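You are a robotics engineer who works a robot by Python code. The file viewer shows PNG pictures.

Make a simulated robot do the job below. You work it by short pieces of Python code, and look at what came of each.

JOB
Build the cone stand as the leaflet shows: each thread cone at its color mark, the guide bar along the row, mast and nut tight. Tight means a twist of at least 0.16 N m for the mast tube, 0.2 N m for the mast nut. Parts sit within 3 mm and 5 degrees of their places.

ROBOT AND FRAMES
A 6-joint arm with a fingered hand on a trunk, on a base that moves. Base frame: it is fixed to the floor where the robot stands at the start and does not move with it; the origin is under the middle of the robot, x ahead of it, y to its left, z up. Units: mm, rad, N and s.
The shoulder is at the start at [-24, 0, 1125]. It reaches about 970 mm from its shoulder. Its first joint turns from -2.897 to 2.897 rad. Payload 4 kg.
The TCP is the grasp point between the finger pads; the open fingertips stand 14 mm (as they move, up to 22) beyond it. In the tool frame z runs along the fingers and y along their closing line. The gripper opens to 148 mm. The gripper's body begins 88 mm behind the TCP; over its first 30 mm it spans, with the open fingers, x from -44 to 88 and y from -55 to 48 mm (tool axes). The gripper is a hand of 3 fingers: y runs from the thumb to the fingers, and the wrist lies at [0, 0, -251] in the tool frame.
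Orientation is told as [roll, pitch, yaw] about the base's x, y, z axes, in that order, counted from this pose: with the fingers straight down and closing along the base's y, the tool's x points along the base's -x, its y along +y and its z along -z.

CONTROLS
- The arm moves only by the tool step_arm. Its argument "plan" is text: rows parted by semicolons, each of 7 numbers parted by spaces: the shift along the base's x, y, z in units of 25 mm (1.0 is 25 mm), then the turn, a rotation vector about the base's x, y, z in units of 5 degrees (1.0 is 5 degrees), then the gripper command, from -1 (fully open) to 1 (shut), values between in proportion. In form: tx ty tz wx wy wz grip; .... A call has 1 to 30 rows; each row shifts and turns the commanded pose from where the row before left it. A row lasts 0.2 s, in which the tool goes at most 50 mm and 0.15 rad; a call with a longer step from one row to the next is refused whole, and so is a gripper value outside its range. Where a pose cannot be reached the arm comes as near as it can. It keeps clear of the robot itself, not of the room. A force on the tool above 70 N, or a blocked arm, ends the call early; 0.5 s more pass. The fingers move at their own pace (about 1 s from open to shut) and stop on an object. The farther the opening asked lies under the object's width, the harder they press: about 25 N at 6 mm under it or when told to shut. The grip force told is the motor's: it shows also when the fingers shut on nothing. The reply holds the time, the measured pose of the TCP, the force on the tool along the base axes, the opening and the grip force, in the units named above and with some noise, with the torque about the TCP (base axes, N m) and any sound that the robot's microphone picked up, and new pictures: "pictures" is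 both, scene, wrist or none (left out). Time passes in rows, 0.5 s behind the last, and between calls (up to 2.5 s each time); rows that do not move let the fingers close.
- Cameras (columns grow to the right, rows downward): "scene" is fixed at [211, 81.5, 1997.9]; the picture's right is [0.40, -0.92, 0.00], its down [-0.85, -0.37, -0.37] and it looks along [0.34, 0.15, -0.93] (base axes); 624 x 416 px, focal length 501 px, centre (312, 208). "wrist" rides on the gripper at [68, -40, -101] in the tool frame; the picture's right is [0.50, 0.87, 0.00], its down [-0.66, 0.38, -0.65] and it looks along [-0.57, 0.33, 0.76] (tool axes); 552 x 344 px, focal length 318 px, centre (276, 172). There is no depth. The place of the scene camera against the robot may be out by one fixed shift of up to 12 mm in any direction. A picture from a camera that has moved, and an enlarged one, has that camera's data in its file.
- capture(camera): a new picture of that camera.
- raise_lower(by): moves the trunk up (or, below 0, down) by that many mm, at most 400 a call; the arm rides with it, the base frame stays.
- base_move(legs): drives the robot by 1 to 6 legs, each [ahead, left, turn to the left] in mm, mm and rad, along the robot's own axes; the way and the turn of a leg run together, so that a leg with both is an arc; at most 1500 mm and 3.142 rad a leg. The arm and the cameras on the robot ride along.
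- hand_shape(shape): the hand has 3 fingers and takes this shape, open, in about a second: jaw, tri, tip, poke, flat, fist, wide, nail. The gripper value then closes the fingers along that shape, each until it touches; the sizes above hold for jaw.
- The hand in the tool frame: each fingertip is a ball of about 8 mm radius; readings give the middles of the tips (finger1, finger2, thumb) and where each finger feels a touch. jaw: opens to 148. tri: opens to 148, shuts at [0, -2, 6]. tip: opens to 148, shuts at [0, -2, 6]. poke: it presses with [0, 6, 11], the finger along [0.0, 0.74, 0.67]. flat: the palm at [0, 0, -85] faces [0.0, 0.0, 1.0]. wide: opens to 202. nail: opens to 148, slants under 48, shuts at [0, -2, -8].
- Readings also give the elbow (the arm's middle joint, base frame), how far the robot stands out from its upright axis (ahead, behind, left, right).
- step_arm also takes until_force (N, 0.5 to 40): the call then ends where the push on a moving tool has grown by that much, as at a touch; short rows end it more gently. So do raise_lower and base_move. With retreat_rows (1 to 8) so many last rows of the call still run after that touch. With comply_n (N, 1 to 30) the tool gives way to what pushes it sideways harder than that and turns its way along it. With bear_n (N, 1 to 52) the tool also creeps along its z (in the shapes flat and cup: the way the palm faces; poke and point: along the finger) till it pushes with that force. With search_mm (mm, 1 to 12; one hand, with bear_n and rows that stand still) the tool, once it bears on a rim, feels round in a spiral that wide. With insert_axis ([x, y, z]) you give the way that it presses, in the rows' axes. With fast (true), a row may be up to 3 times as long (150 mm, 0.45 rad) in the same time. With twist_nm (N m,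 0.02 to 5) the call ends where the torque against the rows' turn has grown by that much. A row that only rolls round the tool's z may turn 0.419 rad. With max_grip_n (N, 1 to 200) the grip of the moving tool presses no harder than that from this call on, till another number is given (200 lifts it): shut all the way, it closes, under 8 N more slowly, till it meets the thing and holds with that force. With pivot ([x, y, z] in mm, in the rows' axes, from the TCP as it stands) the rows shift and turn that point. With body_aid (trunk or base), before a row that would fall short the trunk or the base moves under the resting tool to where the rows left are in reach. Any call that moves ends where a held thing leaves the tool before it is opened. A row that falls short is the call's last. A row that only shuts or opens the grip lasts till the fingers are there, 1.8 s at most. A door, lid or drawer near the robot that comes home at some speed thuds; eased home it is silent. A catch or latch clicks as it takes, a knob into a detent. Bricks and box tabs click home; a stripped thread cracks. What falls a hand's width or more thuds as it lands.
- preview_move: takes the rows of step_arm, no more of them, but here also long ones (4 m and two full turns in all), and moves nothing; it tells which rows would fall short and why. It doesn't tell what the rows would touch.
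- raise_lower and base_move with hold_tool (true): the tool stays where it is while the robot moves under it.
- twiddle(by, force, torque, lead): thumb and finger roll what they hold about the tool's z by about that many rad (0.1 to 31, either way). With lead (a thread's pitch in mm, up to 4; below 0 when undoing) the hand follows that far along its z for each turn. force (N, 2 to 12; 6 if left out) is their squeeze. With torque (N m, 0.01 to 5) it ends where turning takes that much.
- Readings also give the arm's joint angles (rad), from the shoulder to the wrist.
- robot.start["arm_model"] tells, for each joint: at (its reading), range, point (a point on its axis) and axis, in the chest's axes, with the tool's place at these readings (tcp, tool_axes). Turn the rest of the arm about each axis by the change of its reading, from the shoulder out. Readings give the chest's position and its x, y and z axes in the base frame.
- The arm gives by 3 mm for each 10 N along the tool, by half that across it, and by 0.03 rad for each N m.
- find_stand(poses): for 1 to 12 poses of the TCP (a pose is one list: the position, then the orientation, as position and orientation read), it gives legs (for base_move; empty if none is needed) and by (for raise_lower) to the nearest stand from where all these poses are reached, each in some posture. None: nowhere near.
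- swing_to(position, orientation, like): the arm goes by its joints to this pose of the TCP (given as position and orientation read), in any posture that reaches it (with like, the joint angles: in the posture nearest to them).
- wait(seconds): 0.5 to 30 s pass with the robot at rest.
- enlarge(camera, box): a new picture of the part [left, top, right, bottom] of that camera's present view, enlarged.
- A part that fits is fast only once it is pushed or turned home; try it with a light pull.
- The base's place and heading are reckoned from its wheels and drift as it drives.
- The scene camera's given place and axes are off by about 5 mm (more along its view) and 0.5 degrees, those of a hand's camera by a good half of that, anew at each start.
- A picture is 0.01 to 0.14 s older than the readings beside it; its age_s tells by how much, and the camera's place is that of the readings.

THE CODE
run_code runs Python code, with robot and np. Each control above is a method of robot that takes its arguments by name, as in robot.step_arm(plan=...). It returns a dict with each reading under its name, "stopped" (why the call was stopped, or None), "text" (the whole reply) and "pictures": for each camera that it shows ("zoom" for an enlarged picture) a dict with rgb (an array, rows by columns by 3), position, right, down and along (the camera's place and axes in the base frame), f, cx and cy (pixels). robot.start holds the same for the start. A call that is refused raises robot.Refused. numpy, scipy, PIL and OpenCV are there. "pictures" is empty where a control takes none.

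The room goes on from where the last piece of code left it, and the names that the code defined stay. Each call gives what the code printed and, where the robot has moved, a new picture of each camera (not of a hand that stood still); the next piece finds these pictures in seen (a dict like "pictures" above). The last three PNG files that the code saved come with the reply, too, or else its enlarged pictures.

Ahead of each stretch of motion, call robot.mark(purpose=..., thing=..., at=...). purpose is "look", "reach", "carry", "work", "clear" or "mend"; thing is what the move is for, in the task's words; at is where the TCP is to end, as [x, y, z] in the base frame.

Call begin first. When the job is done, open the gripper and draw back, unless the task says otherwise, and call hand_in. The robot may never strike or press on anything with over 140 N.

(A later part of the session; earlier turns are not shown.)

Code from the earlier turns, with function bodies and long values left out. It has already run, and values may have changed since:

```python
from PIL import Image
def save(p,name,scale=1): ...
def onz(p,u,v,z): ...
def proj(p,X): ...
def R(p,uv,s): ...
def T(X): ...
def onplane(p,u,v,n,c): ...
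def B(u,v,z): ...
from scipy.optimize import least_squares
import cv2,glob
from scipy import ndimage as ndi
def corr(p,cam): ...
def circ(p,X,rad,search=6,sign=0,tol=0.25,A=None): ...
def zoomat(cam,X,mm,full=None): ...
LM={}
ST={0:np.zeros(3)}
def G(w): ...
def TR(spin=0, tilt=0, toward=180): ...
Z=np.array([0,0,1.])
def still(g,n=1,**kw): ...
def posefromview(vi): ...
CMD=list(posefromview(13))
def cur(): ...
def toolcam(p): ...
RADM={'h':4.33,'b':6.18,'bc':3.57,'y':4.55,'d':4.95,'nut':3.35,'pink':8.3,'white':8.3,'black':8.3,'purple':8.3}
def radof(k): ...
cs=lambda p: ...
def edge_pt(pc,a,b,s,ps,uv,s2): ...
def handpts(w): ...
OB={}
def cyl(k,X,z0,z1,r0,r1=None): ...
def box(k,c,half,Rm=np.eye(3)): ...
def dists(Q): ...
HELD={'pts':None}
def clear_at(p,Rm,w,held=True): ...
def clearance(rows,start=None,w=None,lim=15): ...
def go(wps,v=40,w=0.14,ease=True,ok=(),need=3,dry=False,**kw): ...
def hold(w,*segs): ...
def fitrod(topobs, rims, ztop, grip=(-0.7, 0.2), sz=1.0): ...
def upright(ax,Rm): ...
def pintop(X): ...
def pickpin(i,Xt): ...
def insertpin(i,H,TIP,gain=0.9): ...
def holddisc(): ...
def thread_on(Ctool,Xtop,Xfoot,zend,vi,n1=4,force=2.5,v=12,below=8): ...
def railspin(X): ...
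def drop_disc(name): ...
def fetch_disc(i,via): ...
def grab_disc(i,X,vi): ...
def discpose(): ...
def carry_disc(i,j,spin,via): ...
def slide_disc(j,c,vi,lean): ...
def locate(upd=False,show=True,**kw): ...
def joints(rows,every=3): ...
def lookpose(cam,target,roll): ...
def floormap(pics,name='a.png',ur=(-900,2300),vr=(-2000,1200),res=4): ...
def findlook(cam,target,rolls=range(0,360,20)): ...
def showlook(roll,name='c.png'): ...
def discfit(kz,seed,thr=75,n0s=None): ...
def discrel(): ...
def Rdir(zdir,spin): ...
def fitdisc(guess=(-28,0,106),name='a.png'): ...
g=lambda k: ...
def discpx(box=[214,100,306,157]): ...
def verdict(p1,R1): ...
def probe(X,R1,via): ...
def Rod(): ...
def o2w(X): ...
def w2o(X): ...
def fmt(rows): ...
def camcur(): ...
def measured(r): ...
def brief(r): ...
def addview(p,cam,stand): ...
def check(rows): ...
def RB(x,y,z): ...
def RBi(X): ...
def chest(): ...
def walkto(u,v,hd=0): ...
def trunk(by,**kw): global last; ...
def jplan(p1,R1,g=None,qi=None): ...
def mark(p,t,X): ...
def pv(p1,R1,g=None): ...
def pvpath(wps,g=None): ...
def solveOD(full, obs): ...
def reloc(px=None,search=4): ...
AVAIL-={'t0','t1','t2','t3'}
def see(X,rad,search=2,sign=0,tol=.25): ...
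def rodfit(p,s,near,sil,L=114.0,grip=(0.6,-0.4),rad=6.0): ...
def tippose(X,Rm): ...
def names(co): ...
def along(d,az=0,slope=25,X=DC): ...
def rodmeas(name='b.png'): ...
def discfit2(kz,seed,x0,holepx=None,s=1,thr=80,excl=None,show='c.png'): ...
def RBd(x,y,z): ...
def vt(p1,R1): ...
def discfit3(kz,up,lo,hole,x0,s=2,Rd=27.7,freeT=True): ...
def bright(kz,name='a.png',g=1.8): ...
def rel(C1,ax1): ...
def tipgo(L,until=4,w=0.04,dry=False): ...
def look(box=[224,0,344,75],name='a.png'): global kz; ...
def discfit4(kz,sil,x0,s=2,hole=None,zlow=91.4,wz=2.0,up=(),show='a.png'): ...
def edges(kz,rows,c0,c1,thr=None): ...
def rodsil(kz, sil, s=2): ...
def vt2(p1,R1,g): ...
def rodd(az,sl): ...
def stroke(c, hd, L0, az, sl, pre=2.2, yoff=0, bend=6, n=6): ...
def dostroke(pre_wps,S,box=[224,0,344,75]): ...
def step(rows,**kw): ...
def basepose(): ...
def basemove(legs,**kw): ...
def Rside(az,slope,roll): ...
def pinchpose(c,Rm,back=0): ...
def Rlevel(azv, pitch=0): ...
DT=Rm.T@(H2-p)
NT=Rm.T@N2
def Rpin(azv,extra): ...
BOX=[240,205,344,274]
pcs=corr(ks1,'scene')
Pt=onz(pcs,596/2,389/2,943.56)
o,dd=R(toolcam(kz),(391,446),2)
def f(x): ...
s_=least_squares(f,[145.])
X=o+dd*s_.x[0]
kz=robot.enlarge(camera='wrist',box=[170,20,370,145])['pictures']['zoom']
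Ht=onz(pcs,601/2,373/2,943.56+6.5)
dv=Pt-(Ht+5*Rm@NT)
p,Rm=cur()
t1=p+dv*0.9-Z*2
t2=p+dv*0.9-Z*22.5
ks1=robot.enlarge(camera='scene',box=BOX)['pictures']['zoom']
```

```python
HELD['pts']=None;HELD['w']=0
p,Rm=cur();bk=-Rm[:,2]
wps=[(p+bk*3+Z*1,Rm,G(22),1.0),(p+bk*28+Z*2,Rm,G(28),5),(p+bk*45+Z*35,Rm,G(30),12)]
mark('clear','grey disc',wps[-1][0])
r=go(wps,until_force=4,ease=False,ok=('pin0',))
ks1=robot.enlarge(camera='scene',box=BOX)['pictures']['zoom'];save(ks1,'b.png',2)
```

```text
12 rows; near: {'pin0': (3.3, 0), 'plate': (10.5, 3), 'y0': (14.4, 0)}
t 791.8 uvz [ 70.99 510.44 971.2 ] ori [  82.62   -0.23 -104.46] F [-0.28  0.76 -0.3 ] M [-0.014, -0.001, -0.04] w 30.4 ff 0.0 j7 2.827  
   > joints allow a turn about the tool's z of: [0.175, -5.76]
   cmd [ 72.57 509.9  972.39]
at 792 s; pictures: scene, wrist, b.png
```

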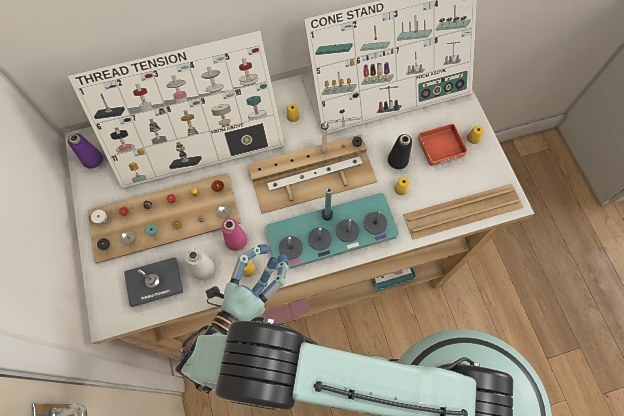

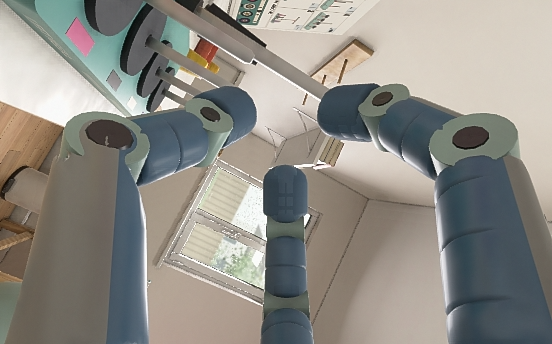

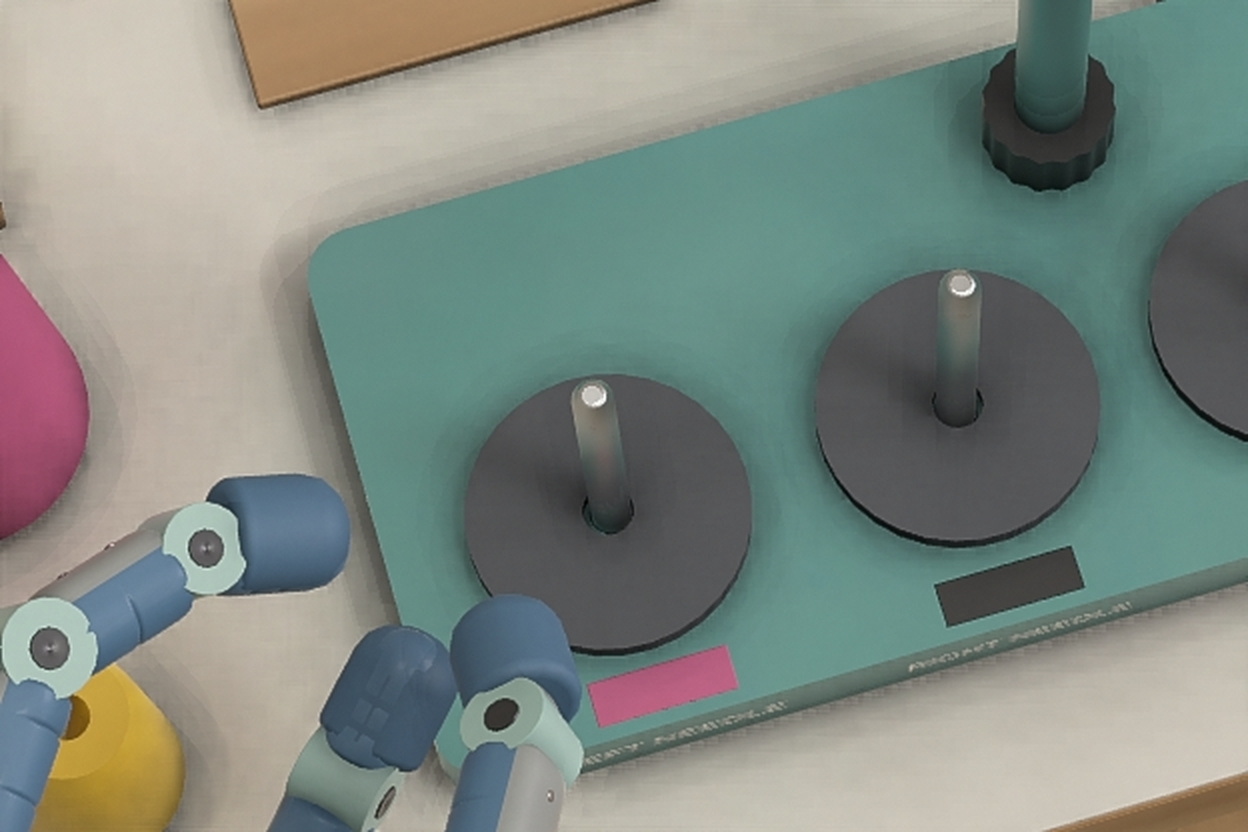

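```python
OB['disc0']=('c',T(LM['h0'])[:2],872,877,27.7,27.7);print(OB['disc1'],OB['pin1'],OB['mast'],OB['knob'],OB['pink'],OB['pink_t'],OB['leafL'],OB['leafR'],OB['wallL'],OB['scrap'])
print(RADM,ST if len(str(ST))<600 else '')
```

```text
('c', array([189.1 , 558.32]), 872, 876, 27.7, 27.7) ('c', array([189.1 , 558.32]), 872, 944, 4, 4) ('c', array([223.29, 610.89]), 872, 1022, 7, 7) ('c', array([223.29, 610.89]), 872, 889, 13.5, 13.5) ('c', array([ -1.52, 615.37]), 852, 956, 27, 18) ('c', array([ -1.52, 615.37]), 956, 964, 11.2, 11.2) ('b', array([-37., 905., 988.]), array([210.,   2., 152.]), array([[ 1.  , -0.  ,  0.  ],
       [ 0.  ,  0.87,  0.49],
       [-0.  , -0.49,  0.87]])) ('b', array([487., 911., 991.]), array([214.,   2., 153.]), array([[ 1.  , -0.02, -0.01],
       [ 0.02,  0.87,  0.48],
       [ 0.  , -0.49,  0.87]])) ('b', array([-475.,  700., 1000.]), array([ 100.,  900., 1000.]), array([[1., 0., 0.],
       [0., 1., 0.],
       [0., 0., 1.]])) ('b', array([558., 722., 864.]), array([56., 48., 13.]), array([[1., 0., 0.],
       [0., 1., 0.],
       [0., 0., 1.]]))
{'h': 4.33, 'b': 6.18, 'bc': 3.57, 'y': 4.55, 'd': 4.95, 'nut': 3.35, 'pink': 8.3, 'white': 8.3, 'black': 8.3, 'purple': 8.3, 't': 2.49} {0: array([-6.41,  6.64,  0.02])}
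at 792 s; pictures: none, as the robot has not moved
```

```python
def bestspin(X,w,spins,tilt=0,toward=180,skip=(),top=3,held=False):
    out=[]
    for s in spins:
        c=clear_at(X,TR(s,tilt,toward),w,held);c={k:v for k,v in c.items() if k not in skip};k=min(c,key=c.get);out.append((s,k,round(c[k],1)))
    return out
for k_ in ['disc1','disc2','disc3']: OB[k_]=OB[k_][:3]+(877,)+OB[k_][4:]
print(bestspin(LM['y0']-Z*6.5,44,range(-100,-20,10),skip=('y0','table')))
print(bestspin(LM['h0']+Z*40.5,36,range(-100,-20,10),skip=('pin0',)))
X=LM['y0'];wps=jplan(X+Z*115,TR(-58),G(44))
for w_ in wps: print(T(w_[0]))
wps.append((X+Z*32,None,G(44),18))
rows=go(wps,v=34,w=0.135,dry=True);print(check(rows[:30]))
```

```text
[(-100, 'pink', -9.8), (-90, 'pink', -2.5), (-80, 'pink', 6.4), (-70, 'pink', 15.8), (-60, 'white', 15.7), (-50, 'white', 12.7), (-40, 'white', 13.2), (-30, 'pink', 11.6)]
[(-100, 'pin1', 4.4), (-90, 'pin1', 1.6), (-80, 'pin1', 3.6), (-70, 'pin1', 9.3), (-60, 'pin1', 17.0), (-50, 'disc0', 19.4), (-40, 'disc0', 19.4), (-30, 'disc0', 19.4)]
target q [0.57 0.39 1.73 0.09 0.91 0.56] 0.0
[ 96.8  504.6  964.26]
[109.71 496.34 955.87]
[111.01 488.5  949.18]
[101.62 484.19 946.29]
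[ 83.57 485.93 949.24]
[ 59.76 495.38 959.83]
[ 33.66 513.19 979.42]
[   8.91  538.89 1008.86]
21 rows; near: {}
every row is in reach
at 792 s; pictures: scene, wrist
```

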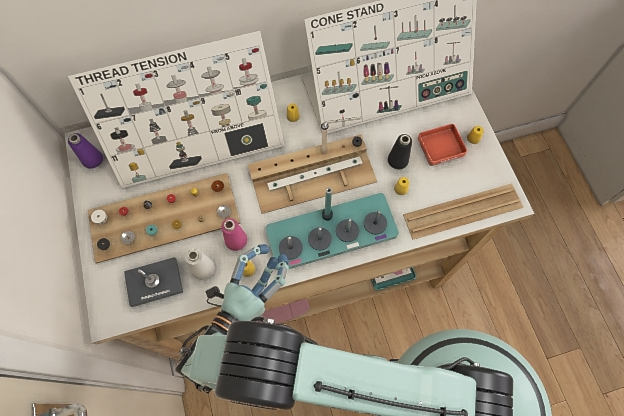

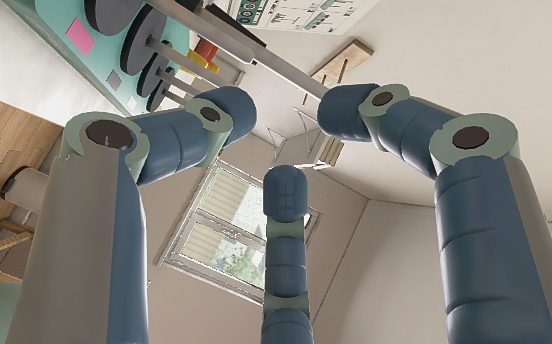

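```python
p,Rm=cur();wj=jplan(X+Z*100,TR(-62),G(44))
wps=[(p+(X+Z*95-p)*(i+1)/8+Z*14*np.sin(np.pi*(i+1)/8),w_[1],w_[2]) for i,w_ in enumerate(wj)]+[(X+Z*30,None,G(44),18)]
mark('reach','yellow holder 1',X-Z*6.5)
r=go(wps,v=34,w=0.135,need=8)
vi=locate();kz=zoomat('wrist',X-Z*18,35);save(kz,'a.png',2)
```

```text
target q [0.57 0.42 1.74 0.09 0.88 0.63] 0.0
20 rows; near: {}
t 796.1 uvz [  8.08 538.77 923.62] ori [ -0.11  -0.52 -61.32] F [-0.87  0.21 -0.3 ] M [-0.008, 0.006, 0.02] w 44.0 ff 0.0 j7 0.637  
   > joints allow a turn about the tool's z of: [2.269, -3.491]
   cmd [  8.91 538.89 923.86]
view 48 ['y0', 'b1', 'b2', 'bc', 'b3']
pnp [  8.08 539.08 924.31] minus cmd [-0.83  0.19  0.45] rot [-0.04 -0.36 -0.24] res [0.02, 0.02, 0.11, 0.09, 2.2]
at 796 s; pictures: scene, wrist, m.png, a.png
```

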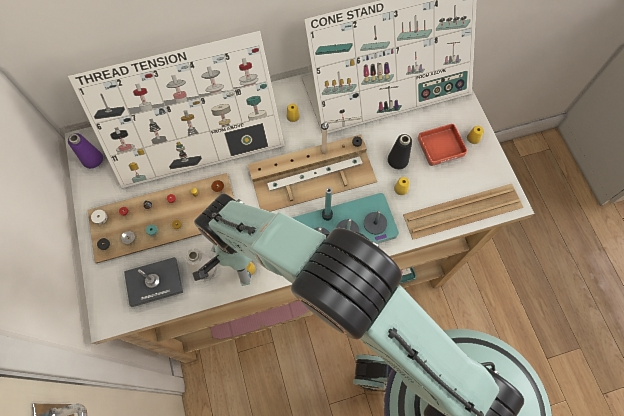

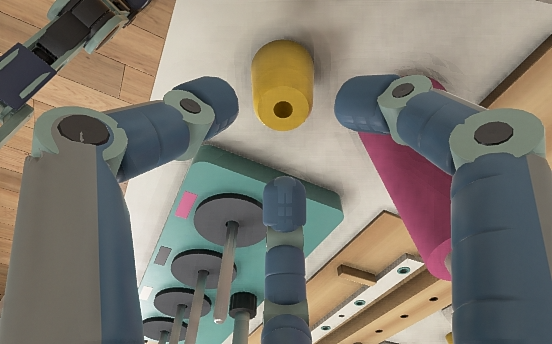

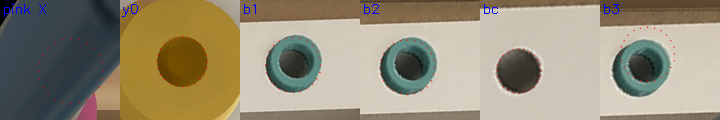

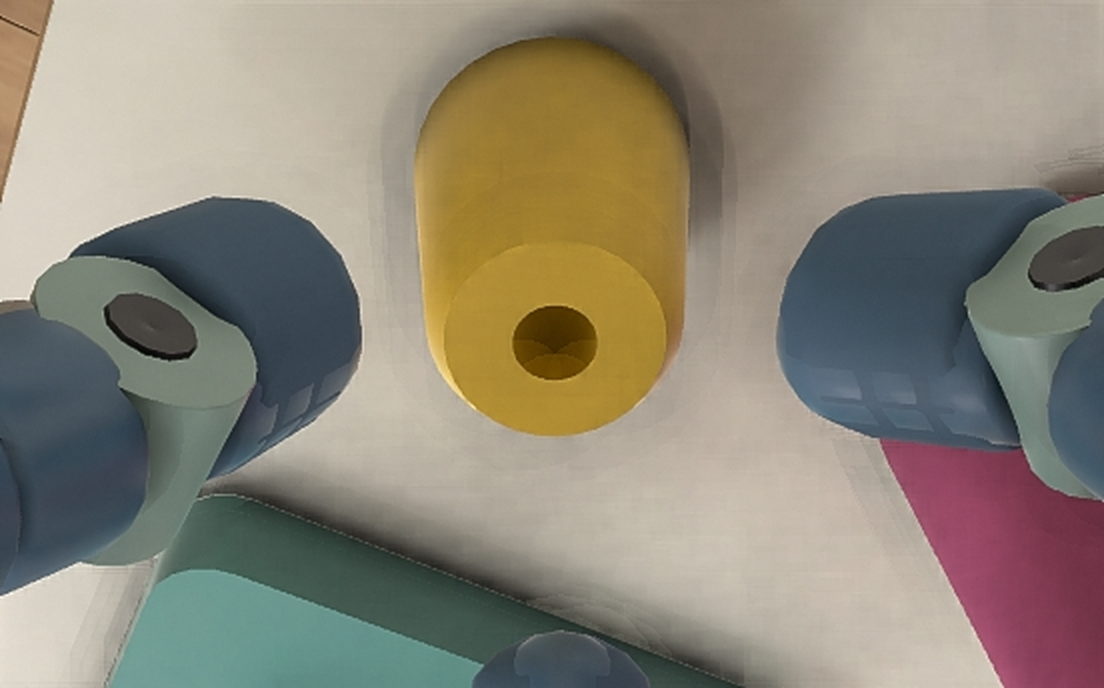

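```python
def holdY(): hold(30,(-11,28,15),(20,28,18));HELD['pts'][:,3]=np.minimum(HELD['pts'][:,3],2+0*HELD['pts'][:,3]);tt=np.linspace(0,2*np.pi,12,endpoint=False);HELD['pts']=np.array([[rr*np.cos(a),rr*np.sin(a),z,2] for z,rr in((28.5,16),(15,14.5),(0,13)) for a in tt]+[[0,0,28.5,2]])
def grab_y(name,vi,label,zt=882.5):
    X=LM[name];p,Rm=cur();pt,Rt=posefromview(vi);CMD[0]=0.7*pt+0.3*p;p=CMD[0].copy();tg=np.r_[X[:2],zt];OB.pop(name,None);AVAIL.discard(name)
    r=go([(tg+Z*22,None,G(44),12),(tg,None,G(44),8)],until_force=3,need=1,ok=('table',))
    if r['stopped']: raise RuntimeError('touched')
    r=still(1,max_grip_n=12);holdY();print(r['fingertips'])
    if not 24<r['grip_width']<34: raise RuntimeError('grip')
grab_y('y0',vi,'yellow holder 1')
p,Rm=cur();H=LM['t0'];mark('carry','yellow holder 1',LM['h0']+Z*35.5)
r=go([(p+Z*25,None,1,12),(B(50,545,965),TR(-55),1),(B(100,555,996),TR(-48),1),(H+Z*44,TR(-45),1,14)],v=30)
vi=locate();kz=robot.enlarge(camera='wrist',box=[192,60,382,178])['pictures']['zoom'];save(kz,'a.png',2)
kz3=robot.enlarge(camera='wrist',box=[200,100,380,212])['pictures']['zoom'];save(kz3,'b.png',2)
```

```text
6 rows; near: {'table': (14.5, 5)}
t 798.3 uvz [  8.24 540.05 881.71] ori [ -0.11  -0.52 -61.32] F [0.37 0.6  0.1 ] M [-0.035, -0.01, 0.02] w 44.0 ff 0.0 j7 0.628  
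   > joints allow a turn about the tool's z of: [2.269, -3.491]
   cmd [  8.91 538.89 882.5 ]
t 799.6 uvz [  8.24 540.05 881.66] ori [ -0.11  -0.52 -61.32] F [-0.1   0.35 -0.6 ] M [0.006, 0.008, 0.0] w 27.1 ff 12.0 j7 0.628  
   > mean force: [-0.39, -0.02, 0.17]
   > touch: [[13.7, 8.3, 5.9], [-13.9, 7.4, 6.1], [1.1, -14.4, 6.2]]
   > joints allow a turn about the tool's z of: [2.269, -3.491]
   cmd [  8.91 538.89 882.5 ]
[[17.5, 10.2, 5.0], [-17.8, 10.3, 4.9], [0.0, -18.8, 5.7]]
9 rows; near: {'table': (1.9, 0), 'pin0': (13.1, 8)}
Traceback (most recent call last):
  File "code211", line 10, in <module>
    r=go([(p+Z*25,None,1,12),(B(50,545,965),TR(-55),1),(B(100,555,996),TR(-48),1),(H+Z*44,TR(-45),1,14)],v=30)
  File "code49", line 56, in go
    if bad: raise RuntimeError('clearance %s'%bad)
            ^^^^^^^^^^^^^^^^^^^^^^^^^^^^^^^^^^^^^^
RuntimeError: clearance {'table': (1.9, 0)}
at 800 s; pictures: scene, wrist
```

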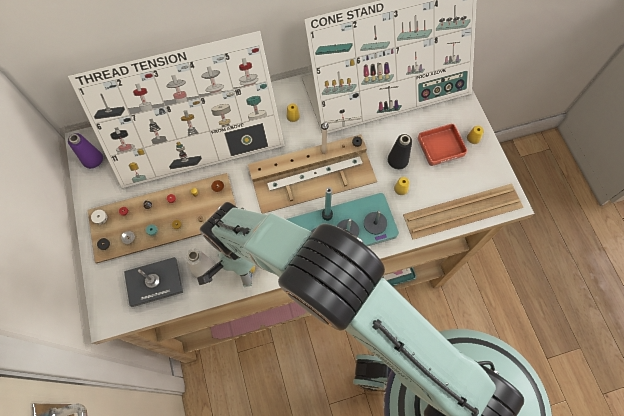

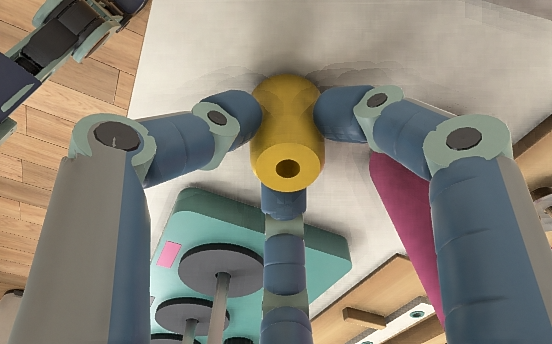

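```python
YB=[192,60,402,191];k0=robot.enlarge(camera='wrist',box=[180,65,400,202])['pictures']['zoom'];save(k0,'b.png',2)
r=go([(p+Z*25,None,1,12),(B(50,545,965),TR(-55),1),(B(100,555,996),TR(-48),1),(H+Z*44,TR(-45),1,14)],v=30,ok=('table',))
vi=locate();kz=robot.enlarge(camera='wrist',box=[180,65,400,202])['pictures']['zoom'];save(kz,'a.png',2)
```

```text
9 rows; near: {'table': (1.9, 0), 'pin0': (13.1, 8)}
t 801.9 uvz [115.76 559.03 988.38] ori [ -0.23  -0.34 -44.13] F [ 0.41  0.18 -0.5 ] M [0.021, 0.009, 0.0] w 27.2 ff 12.0 j7 0.101  
   > touch: [[13.6, 8.2, 5.5], [-14.0, 8.5, 6.0], [0.9, -13.2, 5.3]]
   > joints allow a turn about the tool's z of: [2.793, -2.967]
   cmd [117.37 558.48 987.56]
view 49 ['b2', 'bc', 'y3']
pnp [115.4  559.42 987.62] minus cmd [-1.97  0.94  0.06] rot [-0.07 -0.4   0.03] res [0.03, 0.02, 0.02]
at 802 s; pictures: scene, wrist, b.png, m.png, a.png
```

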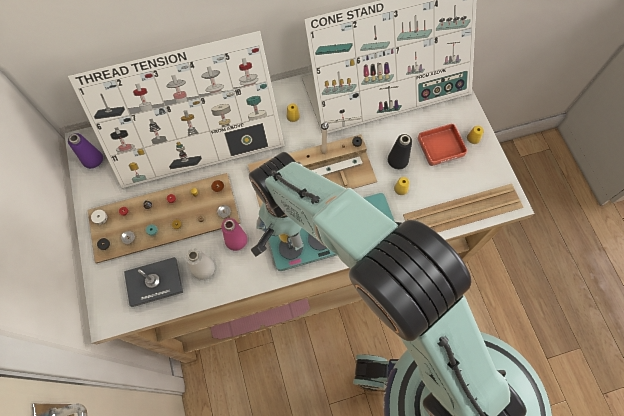

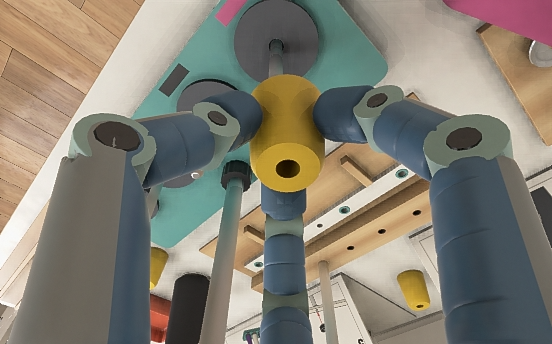

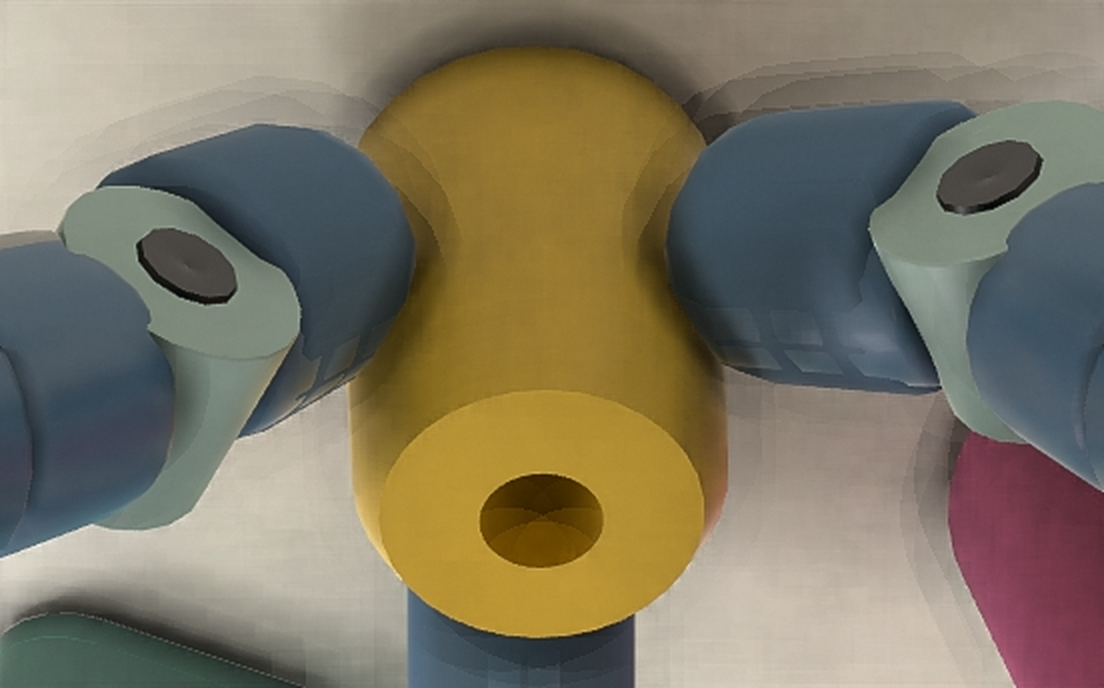

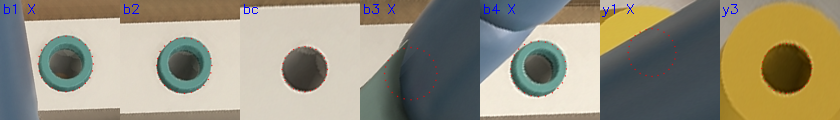

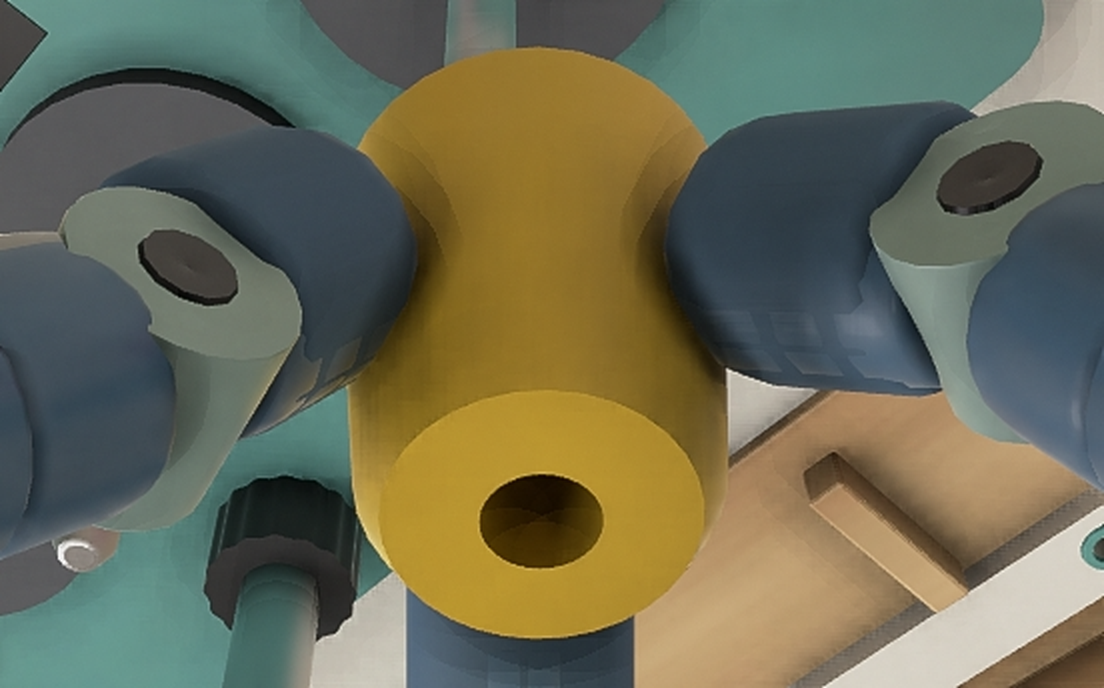

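```python
def yellowpose(kz=None):
    kz=kz or robot.enlarge(camera='wrist',box=[180,65,400,202])['pictures']['zoom'];tc=toolcam(kz);a=np.asarray(kz['rgb']).astype(float)
    ye=(a[...,0]+a[...,1])/2-a[...,2];ye=ye/(a.sum(-1)/3+20);m=ye>0.65;lab,n=ndi.label(m);l=lab[150,270];m=ndi.binary_fill_holes(lab==l)
    cn=max(cv2.findContours(m.astype(np.uint8),0,cv2.CHAIN_APPROX_NONE)[0],key=len)[:,0]+0.5;y0=cn[:,1].min();xc=cn[cn[:,1]<y0+3,0].mean()
    arc=cn[(np.abs(cn[:,0]-xc)<72)&(cn[:,1]<y0+45)]-[0,0.5]
    zp=robot.enlarge(camera='wrist',box=[235,135,340,200])['pictures']['zoom'];A=(np.array([1.,0,0]),np.array([0,1.,0]))
    c1,r1,e1,_=circ(toolcam(zp),np.array([0,0,-11.4]),4.55,3.5,1,A=A);o=toolcam(zp)['position'];c1=o+(c1-o)*4.55/r1
    zt=0.5*(c1[2]-11.4);c1=o+(c1-o)*(zt-o[2])/(c1[2]-o[2])
    def f(x):
        ax=np.r_[x,np.sqrt(42**2-x@x)];Cb=c1+ax;ax=ax/42
        return [np.linalg.norm(onplane(tc,q[0],q[1],ax,ax@Cb)-Cb)-18 for q in arc[::3]]
    s_=least_squares(f,[0,0],loss='soft_l1',f_scale=.1);ax=np.r_[s_.x,np.sqrt(42**2-s_.x@s_.x)];print('top',c1,'r',round(r1,2),'bottom',c1+ax,'tilt',np.degrees(ax[:2]/42),'rms',np.std(s_.fun).round(2));return c1+ax,ax/42
cb,ay=yellowpose(kz)
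ks1=robot.enlarge(camera='scene',box=BOX)['pictures']['zoom'];pcs=corr(ks1,'scene')
print(T(onz(pcs,594/2,396/2,943.56)),T(onz(pcs,961/2,284/2,943.56)),T(LM['t1']))
pt,Rt=posefromview(vi);print('bottom',T(pt+Rt@cb),T(Rt@ay))
Xd,rd,ed,dbg=see(LM['h0']+Z*5,27.7,3);print('disc',T(Xd),rd,ed)
kp=robot.enlarge(camera='wrist',box=[225,20,325,82])['pictures']['zoom'];save(kp,'a.png',2)
```

```text
top [ -0.57   1.06 -11.71] r 4.58 bottom [-1.9   0.22 30.26] tilt [-1.82 -1.14] rms 0.95
[119.06 557.06 943.56] [190.05 559.84 943.56] [189.28 559.56 943.54]
bottom [117.39 560.09 957.37] [ 0.04 -0.01 -1.  ]
disc [119.67 555.28 876.86] 27.847094133744672 0.07599081458089955
at 802 s; pictures: a.png
```

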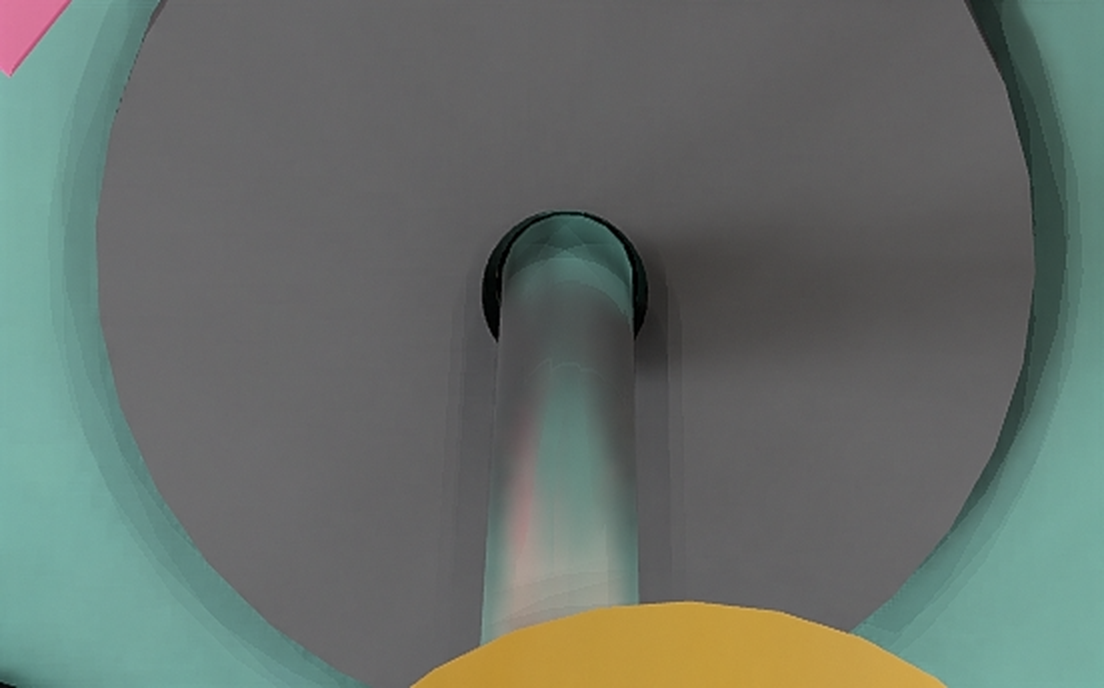

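```python
def yellowarc(kz):
    a=np.asarray(kz['rgb']).astype(float);ye=((a[...,0]+a[...,1])/2-a[...,2])/(a.sum(-1)/3+20);out=[]
    for x_ in range(195,345,6):
        s_=ye[:90,x_];i=np.where(s_>0.62)[0]
        if len(i) and i[0]>2 and s_[i[0]-3]<0.4: i=i[0];out.append((x_+0.5,i+0.5-(s_[i]-0.5*(s_[i+2]+s_[i-3]))/max(s_[i]-s_[i-1],1e-3)))
    return np.array(out)
arc=yellowarc(kz);tc=toolcam(kz);print(len(arc),(arc*2).round(0).tolist())
for zb in [30.3,28,26]:
    Q=np.array([onz(tc,q[0],q[1],zb) for q in arc]);s_=least_squares(lambda c:np.hypot(Q[:,0]-c[0],Q[:,1]-c[1])-c[2],[0,0,18]);print(zb,s_.x,np.std(s_.fun))
# pin outline
tp_=toolcam(kp)
def pinfit(kp,near,sil,zdisc):
    tp_=toolcam(kp)
    def f(x):
        Cb=np.array([x[0],x[1],zdisc]);ax=np.array([x[2],x[3],1.]);ax/=np.linalg.norm(ax);r=[(np.linalg.norm(onz(tp_,near[0]/2,near[1]/2,zdisc)-Cb)-3.9)/.15]
        for uv in sil:
            o,d=R(tp_,uv,2);n=np.cross(d,ax);n/=np.linalg.norm(n);r.append((abs((Cb-o)@n)-3.9)/.1)
        return np.r_[r,x[2:]/0.02]
    s_=least_squares(f,[0,0,0,0]);x=s_.x;print(x,s_.fun.round(1));return np.array([x[0]-x[2]*66.7,x[1]-x[3]*66.7,zdisc-66.7])
tt_=pinfit(kp,(568,214),[(501,300),(633,300),(483,620),(638,590)],pt[2]-876.9);print(tt_,T(pt+Rt@tt_))
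```

```text
22 [[391.0, 103.0], [403.0, 94.0], [415.0, 85.0], [427.0, 77.0], [439.0, 71.0], [451.0, 64.0], [463.0, 60.0], [475.0, 56.0], [487.0, 52.0], [499.0, 50.0], [511.0, 49.0], [523.0, 49.0], [535.0, 48.0], [547.0, 48.0], [559.0, 50.0], [571.0, 50.0], [583.0, 53.0], [595.0, 57.0], [607.0, 60.0], [619.0, 65.0], [631.0, 68.0], [643.0, 76.0]]
30.3 [-0.7   1.41 18.27] 0.0576145261208323
28 [ 0.43  0.68 17.95] 0.056607784357281435
26 [ 1.41  0.04 17.67] 0.055732356736800714
[ 3.46 -2.08 -0.31  0.17] [ -1.2  -2.9  -2.4  -9.    9.9 -15.5   8.7]
[ 24.1  -13.67  44.02] [ 95.98 539.91 943.49]
at 802 s; pictures: none, as the robot has not moved
```

```python
def pinfit(kp,near,sil,zdisc):
    tp_=toolcam(kp);c0=onz(tp_,near[0]/2,near[1]/2,zdisc)[:2]-3.9*tp_['position'][:2]/np.linalg.norm(tp_['position'][:2])
    def f(x):
        Cb=np.array([x[0],x[1],zdisc]);ax=np.array([x[2],x[3],1.]);ax/=np.linalg.norm(ax);r=[(np.linalg.norm(onz(tp_,near[0]/2,near[1]/2,zdisc)-Cb)-3.9)/.15]
        for uv in sil:
            o,d=R(tp_,uv,2);n=np.cross(d,ax);n/=np.linalg.norm(n);r.append((abs((Cb-o)@n)-3.9)/.15)
        return np.r_[r,x[2:]/0.012]
    s_=least_squares(f,np.r_[c0,0,0]);x=s_.x;print(x,s_.fun.round(1));return np.array([x[0]-x[2]*66.7,x[1]-x[3]*66.7,zdisc-66.7])
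tt_=pinfit(kp,(568,214),[(501,300),(633,300),(483,620),(638,590)],pt[2]-876.9);print(tt_,T(pt+Rt@tt_))
cb=np.array([-0.3,1.1,30.3]);print(T(pt+Rt@cb))
```

```text
[-0.77 -3.82  0.    0.  ] [ 0.1 -0.3 -0.1 -0.3 -0.5  0.4  0.3]
[-1.07 -4.09 44.02] [117.8  555.69 943.62]
[115.62 560.52 957.32]
at 802 s; pictures: none, as the robot has not moved
```

```python
def slide_y(j,sh,lean=(0,0)):
    p,Rm=cur();sh=B(sh[0],sh[1],0);ln=B(lean[0],lean[1],0);q=p+sh
    a=np.r_[q[:2],943.6+30.3+3];b=np.r_[q[:2],943.6+30.3-7];c=np.r_[(q-ln)[:2],910.5];d=np.r_[c[:2],905.5]
    return go([(a,None,1,5),(b,None,1,2.5),(c,None,1,6),(d,None,1,1.5)],until_force=3,ok=tuple(OB),ease=False)
r=slide_y(0,(2.4,-4.5),(-0.3,-0.3))
kz=robot.enlarge(camera='wrist',box=[180,65,400,202])['pictures']['zoom'];save(kz,'a.png',1)
```

```text
20 rows; near: {'pin0': (-3.0, 14), 'disc0': (-2.0, 19), 'plate': (3.0, 19)}
t 806.5 uvz [119.79 554.54 906.78] ori [ -0.23  -0.34 -44.13] F [-0.77  0.64  1.3 ] M [0.026, 0.031, -0.03] w 27.5 ff 11.9 j7 0.077  
   > touch: [[13.3, 7.2, 6.8], [-12.6, 8.5, 6.7], [1.2, -14.2, 6.0]]
   > joints allow a turn about the tool's z of: [2.967, -2.967]
   cmd [120.07 554.28 905.5 ]
at 807 s; pictures: scene, wrist, a.png
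```

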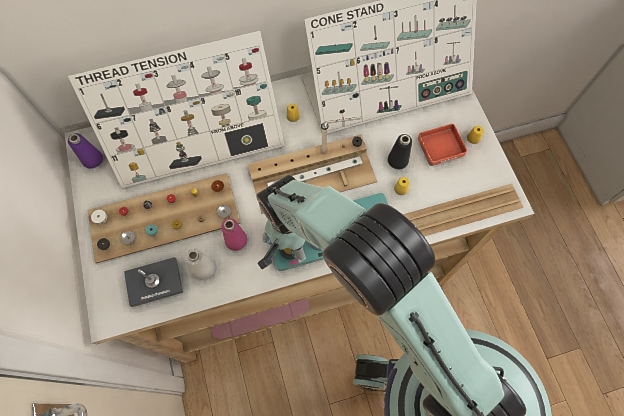

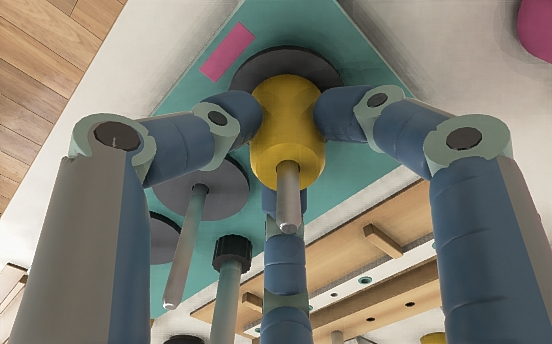

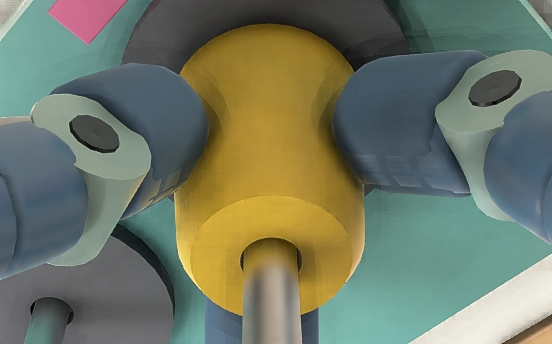

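```python
def placedY(j): OB[f'Y{j}']=('c',T(LM[f'h{j}'])[:2],877,919,18,14);HELD['pts']=None;HELD['w']=0
placedY(0)
for nm,j in [('y1',3),('y2',2)]:
    print(nm,bestspin(LM[nm]-Z*11.4,44,range(-100,70,15),skip=(nm,'table')))
for j in (1,2,3): print(j,bestspin(LM[f'h{j}']+Z*35.5,42,range(-75,60,15),skip=(f'pin{j}',f'disc{j}','plate')))
p,Rm=cur();mark('clear','yellow holder 1',p+Z*70)
step([[0,0,0.8/25,0,0,0,G(42)],[0,0,0,0,0,0,G(42)]])
p,Rm=cur();X=LM['y1']
wps=[(p+Z*62,None,G(44),18),(B(200,525,995),TR(-50)),(B(330,555,1005),TR(-60)),(X+Z*95,TR(-68)),(X+Z*30,None,G(44),18)]
rows=go(wps,v=36,dry=True)
```

```text
y1 [(-100, 'black', 6.7), (-85, 'black', 21.0), (-70, 'black', 21.4), (-55, 'black', 15.3), (-40, 'black', 1.3), (-25, 'black', -10.3), (-10, 'black', -13.8), (5, 'black', -6.2), (20, 'black', 6.7), (35, 'black', 21.0), (50, 'black', 21.4), (65, 'black', 15.3)]
y2 [(-100, 'scrap', 6.7), (-85, 'scrap', 8.9), (-70, 'scrap', 2.9), (-55, 'scrap', -0.8), (-40, 'scrap', -3.1), (-25, 'scrap', -3.4), (-10, 'scrap', -1.8), (5, 'scrap', 1.4), (20, 'scrap', 6.7), (35, 'scrap', 8.9), (50, 'scrap', 2.9), (65, 'scrap', -0.8)]
1 [(-75, 'pin2', 3.2), (-60, 'mast', 5.5), (-45, 'mast', -8.2), (-30, 'mast', -14.0), (-15, 'mast', -2.9), (0, 'mast', 7.8), (15, 'pin2', 4.6), (30, 'pin2', -2.2), (45, 'pin2', 3.2)]
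2 [(-75, 'mast', -9.7), (-60, 'mast', 3.7), (-45, 'pin1', 4.6), (-30, 'pin1', -2.2), (-15, 'pin1', 3.2), (0, 'mast', 7.9), (15, 'mast', -1.3), (30, 'mast', -13.3), (45, 'mast', -9.7)]
3 [(-75, 'disc2', 25.9), (-60, 'pin2', 17.3), (-45, 'pin2', 4.6), (-30, 'pin2', -2.1), (-15, 'pin2', 3.2), (0, 'pin2', 15.5), (15, 'disc2', 25.2), (30, 'disc2', 30.8), (45, 'disc2', 25.9)]
t 807.8 uvz [119.91 554.44 906.68] ori [ -0.23  -0.34 -44.13] F [-0.03 -0.5  -0.4 ] M [-0.019, -0.023, 0.0] w 43.7 ff 0.0 j7 0.077  
   > joints allow a turn about the tool's z of: [2.967, -2.967]
   cmd [120.07 554.28 906.3 ]
18 rows; near: {'Y0': (2.3, 0), 'pin0': (13.6, 0)}
at 808 s; pictures: scene, wrist
```

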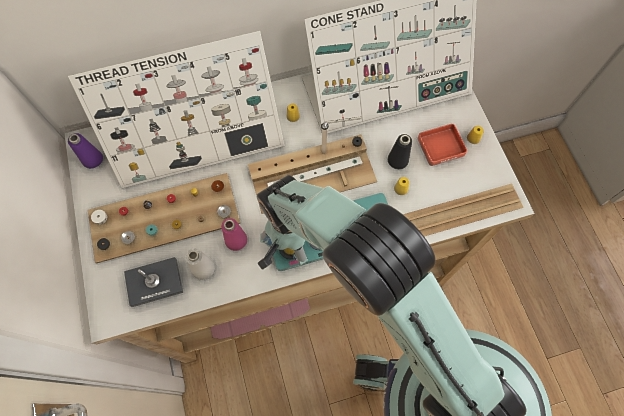

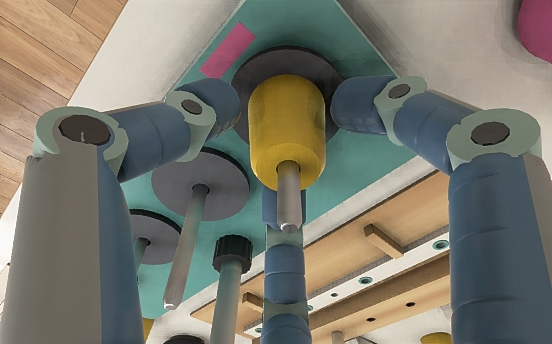

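```python
wps=[(p+Z*62,None,G(44),18),(B(200,522,995),TR(-22)),(B(330,555,1005),TR(15)),(X+Z*95,TR(40)),(X+Z*30,None,G(44),18)]
mark('reach','yellow holder 2',X-Z*11.4)
r=go(wps,v=36,ok=('Y0',))
vi=locate()
def hover_pin(j,z=943.56):
    Xc,rad,e,dbg=see(np.r_[LM[f't{j}'][:2],z],2.49,4,0,tol=.2);print('pin tip',T(Xc),round(rad,2),round(e,3));Image.fromarray(dbg).save('p.png');return Xc
def yellowpose():
    kz=robot.enlarge(camera='wrist',box=[180,65,400,202])['pictures']['zoom'];tc=toolcam(kz);arc=yellowarc(kz)
    zp=robot.enlarge(camera='wrist',box=[235,135,340,200])['pictures']['zoom'];A=(np.array([1.,0,0]),np.array([0,1.,0]))
    c1,r1,e1,_=circ(toolcam(zp),np.array([0,0,-11.4]),4.55,3.5,1,A=A);o=toolcam(zp)['position'];c1=o+(c1-o)*4.57/r1
    zt=0.5*(c1[2]-11.4);c1=o+(c1-o)*(zt-o[2])/(c1[2]-o[2])
    Q=np.array([onz(tc,q[0],q[1],zt+42) for q in arc]);s_=least_squares(lambda c:np.hypot(Q[:,0]-c[0],Q[:,1]-c[1])-18.2,[0,0],loss='soft_l1',f_scale=.1)
    cb=np.r_[s_.x,zt+42];print('top',c1,'r',round(r1,2),'bottom',cb,len(arc),np.median(np.abs(s_.fun)).round(2));save(kz,'a.png',1);return cb,(cb-c1)/42
```

```text
20 rows; near: {'Y0': (2.3, 0), 'pin0': (13.6, 0)}
t 812.1 uvz [423.36 638.32 924.17] ori [ 0.23 -0.17 40.61] F [ 0.38 -0.32 -0.6 ] M [-0.001, 0.014, 0.01] w 45.4 ff 0.2 j7 -2.098  
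   > joints allow a turn about the tool's z of: [5.061, -0.873]
   cmd [423.56 637.58 923.91]
view 50 ['y1', 'b3', 'bc', 'b2']
pnp [422.66 637.17 924.53] minus cmd [-0.9  -0.42  0.62] rot [ 0.21  0.09 -0.21] res [0.01, 0.09, 0.07, 0.02]
at 812 s; pictures: scene, wrist, m.png
```

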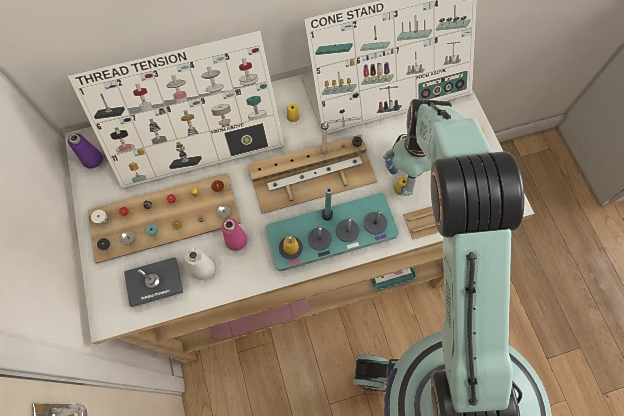

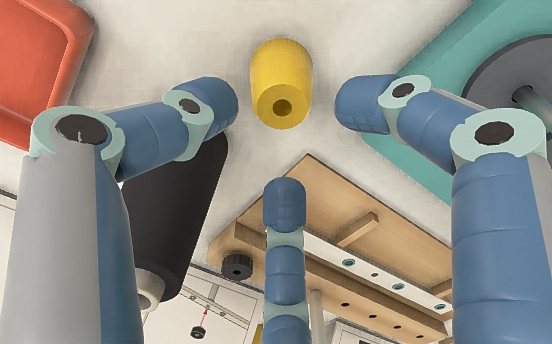

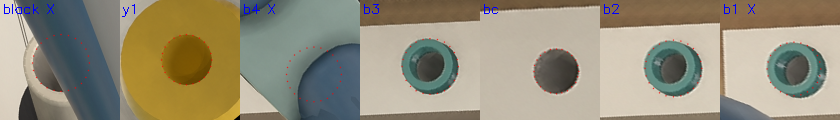

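```python
grab_y('y1',vi,'yellow holder 2')
p,Rm=cur();H=LM['t3'];mark('carry','yellow holder 2',LM['h3']+Z*35.5)
r=go([(p+Z*25,None,1,12),(B(395,612,985),TR(34),1),(B(345,572,1030),TR(27),1),(H+Z*82,TR(25),1,14)],v=30,ok=('table',))
vi=locate();Xp=hover_pin(3);cb,ay=yellowpose();p,Rm=cur();sh=Xp-(p+Rm@cb);print('shift',T(sh),'axis',T(Rm@ay))
```

```text
6 rows; near: {'table': (14.5, 5)}
t 814.2 uvz [425.04 639.09 883.03] ori [ 0.23 -0.17 40.61] F [ 0.13 -0.63 -0.4 ] M [-0.008, 0.006, 0.0] w 45.4 ff 0.1 j7 -2.117  
   > joints allow a turn about the tool's z of: [5.061, -0.873]
   cmd [423.56 637.58 882.5 ]
t 815.7 uvz [424.99 639.12 883.19] ori [ 0.11 -0.29 40.61] F [ 0.83  0.22 -0.6 ] M [0.003, -0.028, 0.02] w 28.3 ff 8.3 j7 -2.117  
   > mean force: [0.23, 0.06, 0.16]
   > touch: [[13.9, 6.0, 6.0], [-11.8, 8.0, 6.1], [0.7, -16.6, 5.9]]
   > joints allow a turn about the tool's z of: [5.061, -0.873]
   cmd [423.56 637.58 882.5 ]
[[18.7, 9.8, 4.8], [-16.8, 10.3, 4.7], [0.0, -21.7, 4.8]]
10 rows; near: {'table': (1.9, 0)}
t 818.1 uvz [ 329.82  560.81 1024.32] ori [-0.4  -0.23 25.89] F [-1.03 -0.45  0.  ] M [0.019, 0.023, 0.01] w 28.4 ff 8.9 j7 -1.641  
   > touch: [[13.6, 5.4, 5.7], [-12.1, 7.4, 6.0], [0.7, -16.7, 5.7]]
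   > joints allow a turn about the tool's z of: [4.538, -1.222]
   cmd [ 329.05  562.12 1025.57]
view 51 ['b4', 'b2', 'b1']
pnp [ 329.17  560.91 1024.69] minus cmd [ 0.13 -1.21 -0.88] rot [ 0.2  -0.32  0.05] res [0.03, 0.04, 0.03]
pin tip [327.63 563.64 943.56] 2.26 0.04
top [  0.25  -0.83 -11.41] r 4.57 bottom [-0.2  -0.14 30.59] 22 0.03
shift [ -1.58   1.34 -51.41] axis [-0.02  0.01 -1.  ]
at 818 s; pictures: scene, wrist, m.png, p.png, a.png
```

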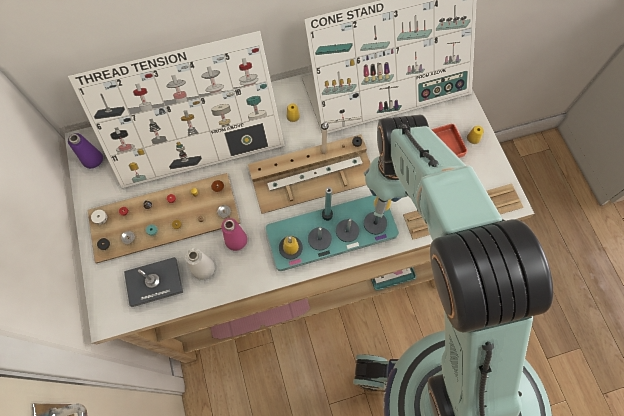

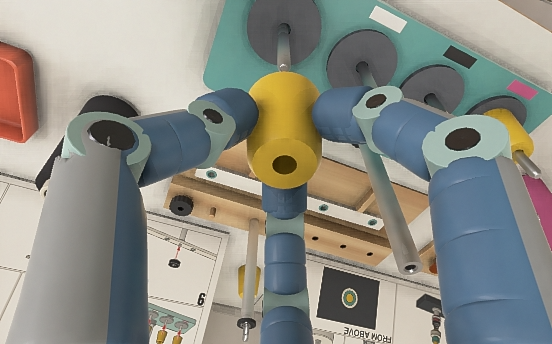

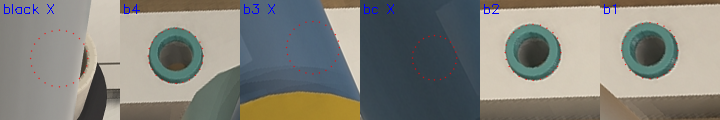

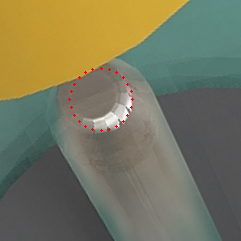

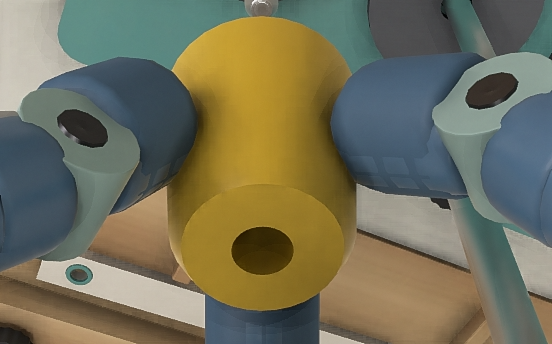

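```python
def slide_y(j,sh,lean=(0,0)):
    p,Rm=cur();sh=B(sh[0],sh[1],0);ln=B(lean[0],lean[1],0);q=p+sh
    a=np.r_[q[:2],943.6+30.3+4];b=np.r_[q[:2],943.6+30.3-6];c=np.r_[(q-ln)[:2],911];d=np.r_[c[:2],905.8]
    return go([(a,None,1,5),(b,None,1,2.5),(c,None,1,6),(d,None,1,1.7)],until_force=3,ok=tuple(OB),ease=False)
r=slide_y(3,T(sh)[:2],(0,1.0))
kz=robot.enlarge(camera='wrist',box=[180,65,400,202])['pictures']['zoom'];save(kz,'a.png',1)
if r['position'][2]<909.5:
    placedY(3);p,Rm=cur();mark('clear','yellow holder 2',p+Z*70)
    step([[0,0,0.8/25,0,0,0,G(42)],[0,0,0,0,0,0,G(42)]])
    p,Rm=cur();X=LM['y2'];mark('reach','yellow holder 3',X-Z*11.4)
    wps=[(p+Z*62,None,G(44),18),(B(420,585,1005),TR(27)),(B(560,660,1005),TR(30)),(X+Z*80,TR(30)),(X+Z*30,None,G(44),18)]
    r=go(wps,v=38,ok=('Y3',));vi=locate()
```

```text
27 rows; near: {'pin3': (-3.7, 23), 'disc3': (-1.7, 26), 'plate': (3.3, 26)}
t 824.4 uvz [328.08 561.76 907.02] ori [-0.29 -0.23 25.89] F [-0.46 -0.4   2.4 ] M [-0.028, -0.003, -0.01] w 29.4 ff 12.1 j7 -1.698  
   > touch: [[14.7, 6.4, 5.8], [-11.6, 7.4, 4.9], [0.8, -15.4, 5.0]]
   > joints allow a turn about the tool's z of: [4.712, -1.222]
   cmd [327.47 562.45 905.8 ]
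t 825.6 uvz [328.69 561.63 905.97] ori [-0.29 -0.23 25.89] F [ 0.42 -0.74  0.7 ] M [0.008, -0.006, 0.03] w 42.4 ff 0.0 j7 -1.698  
   > joints allow a turn about the tool's z of: [4.712, -1.222]
   cmd [327.47 562.45 906.6 ]
18 rows; near: {'Y3': (2.2, 0), 'pin3': (13.5, 0)}
t 829.6 uvz [653.52 723.95 922.57] ori [ 0.   -0.17 30.93] F [-0.42 -0.82 -0.7 ] M [0.012, 0.029, 0.02] w 43.8 ff 0.0 j7 -2.155  
   > joints allow a turn about the tool's z of: [5.061, -0.873]
   cmd [652.82 722.85 923.9 ]
view 52 ['y2']
too few marks
pnp [653.05 721.75 921.53] minus cmd [ 0.23 -1.11 -2.37] rot [0.18 0.02 0.05] res [0.02]
at 830 s; pictures: scene, wrist, a.png, m.png
```

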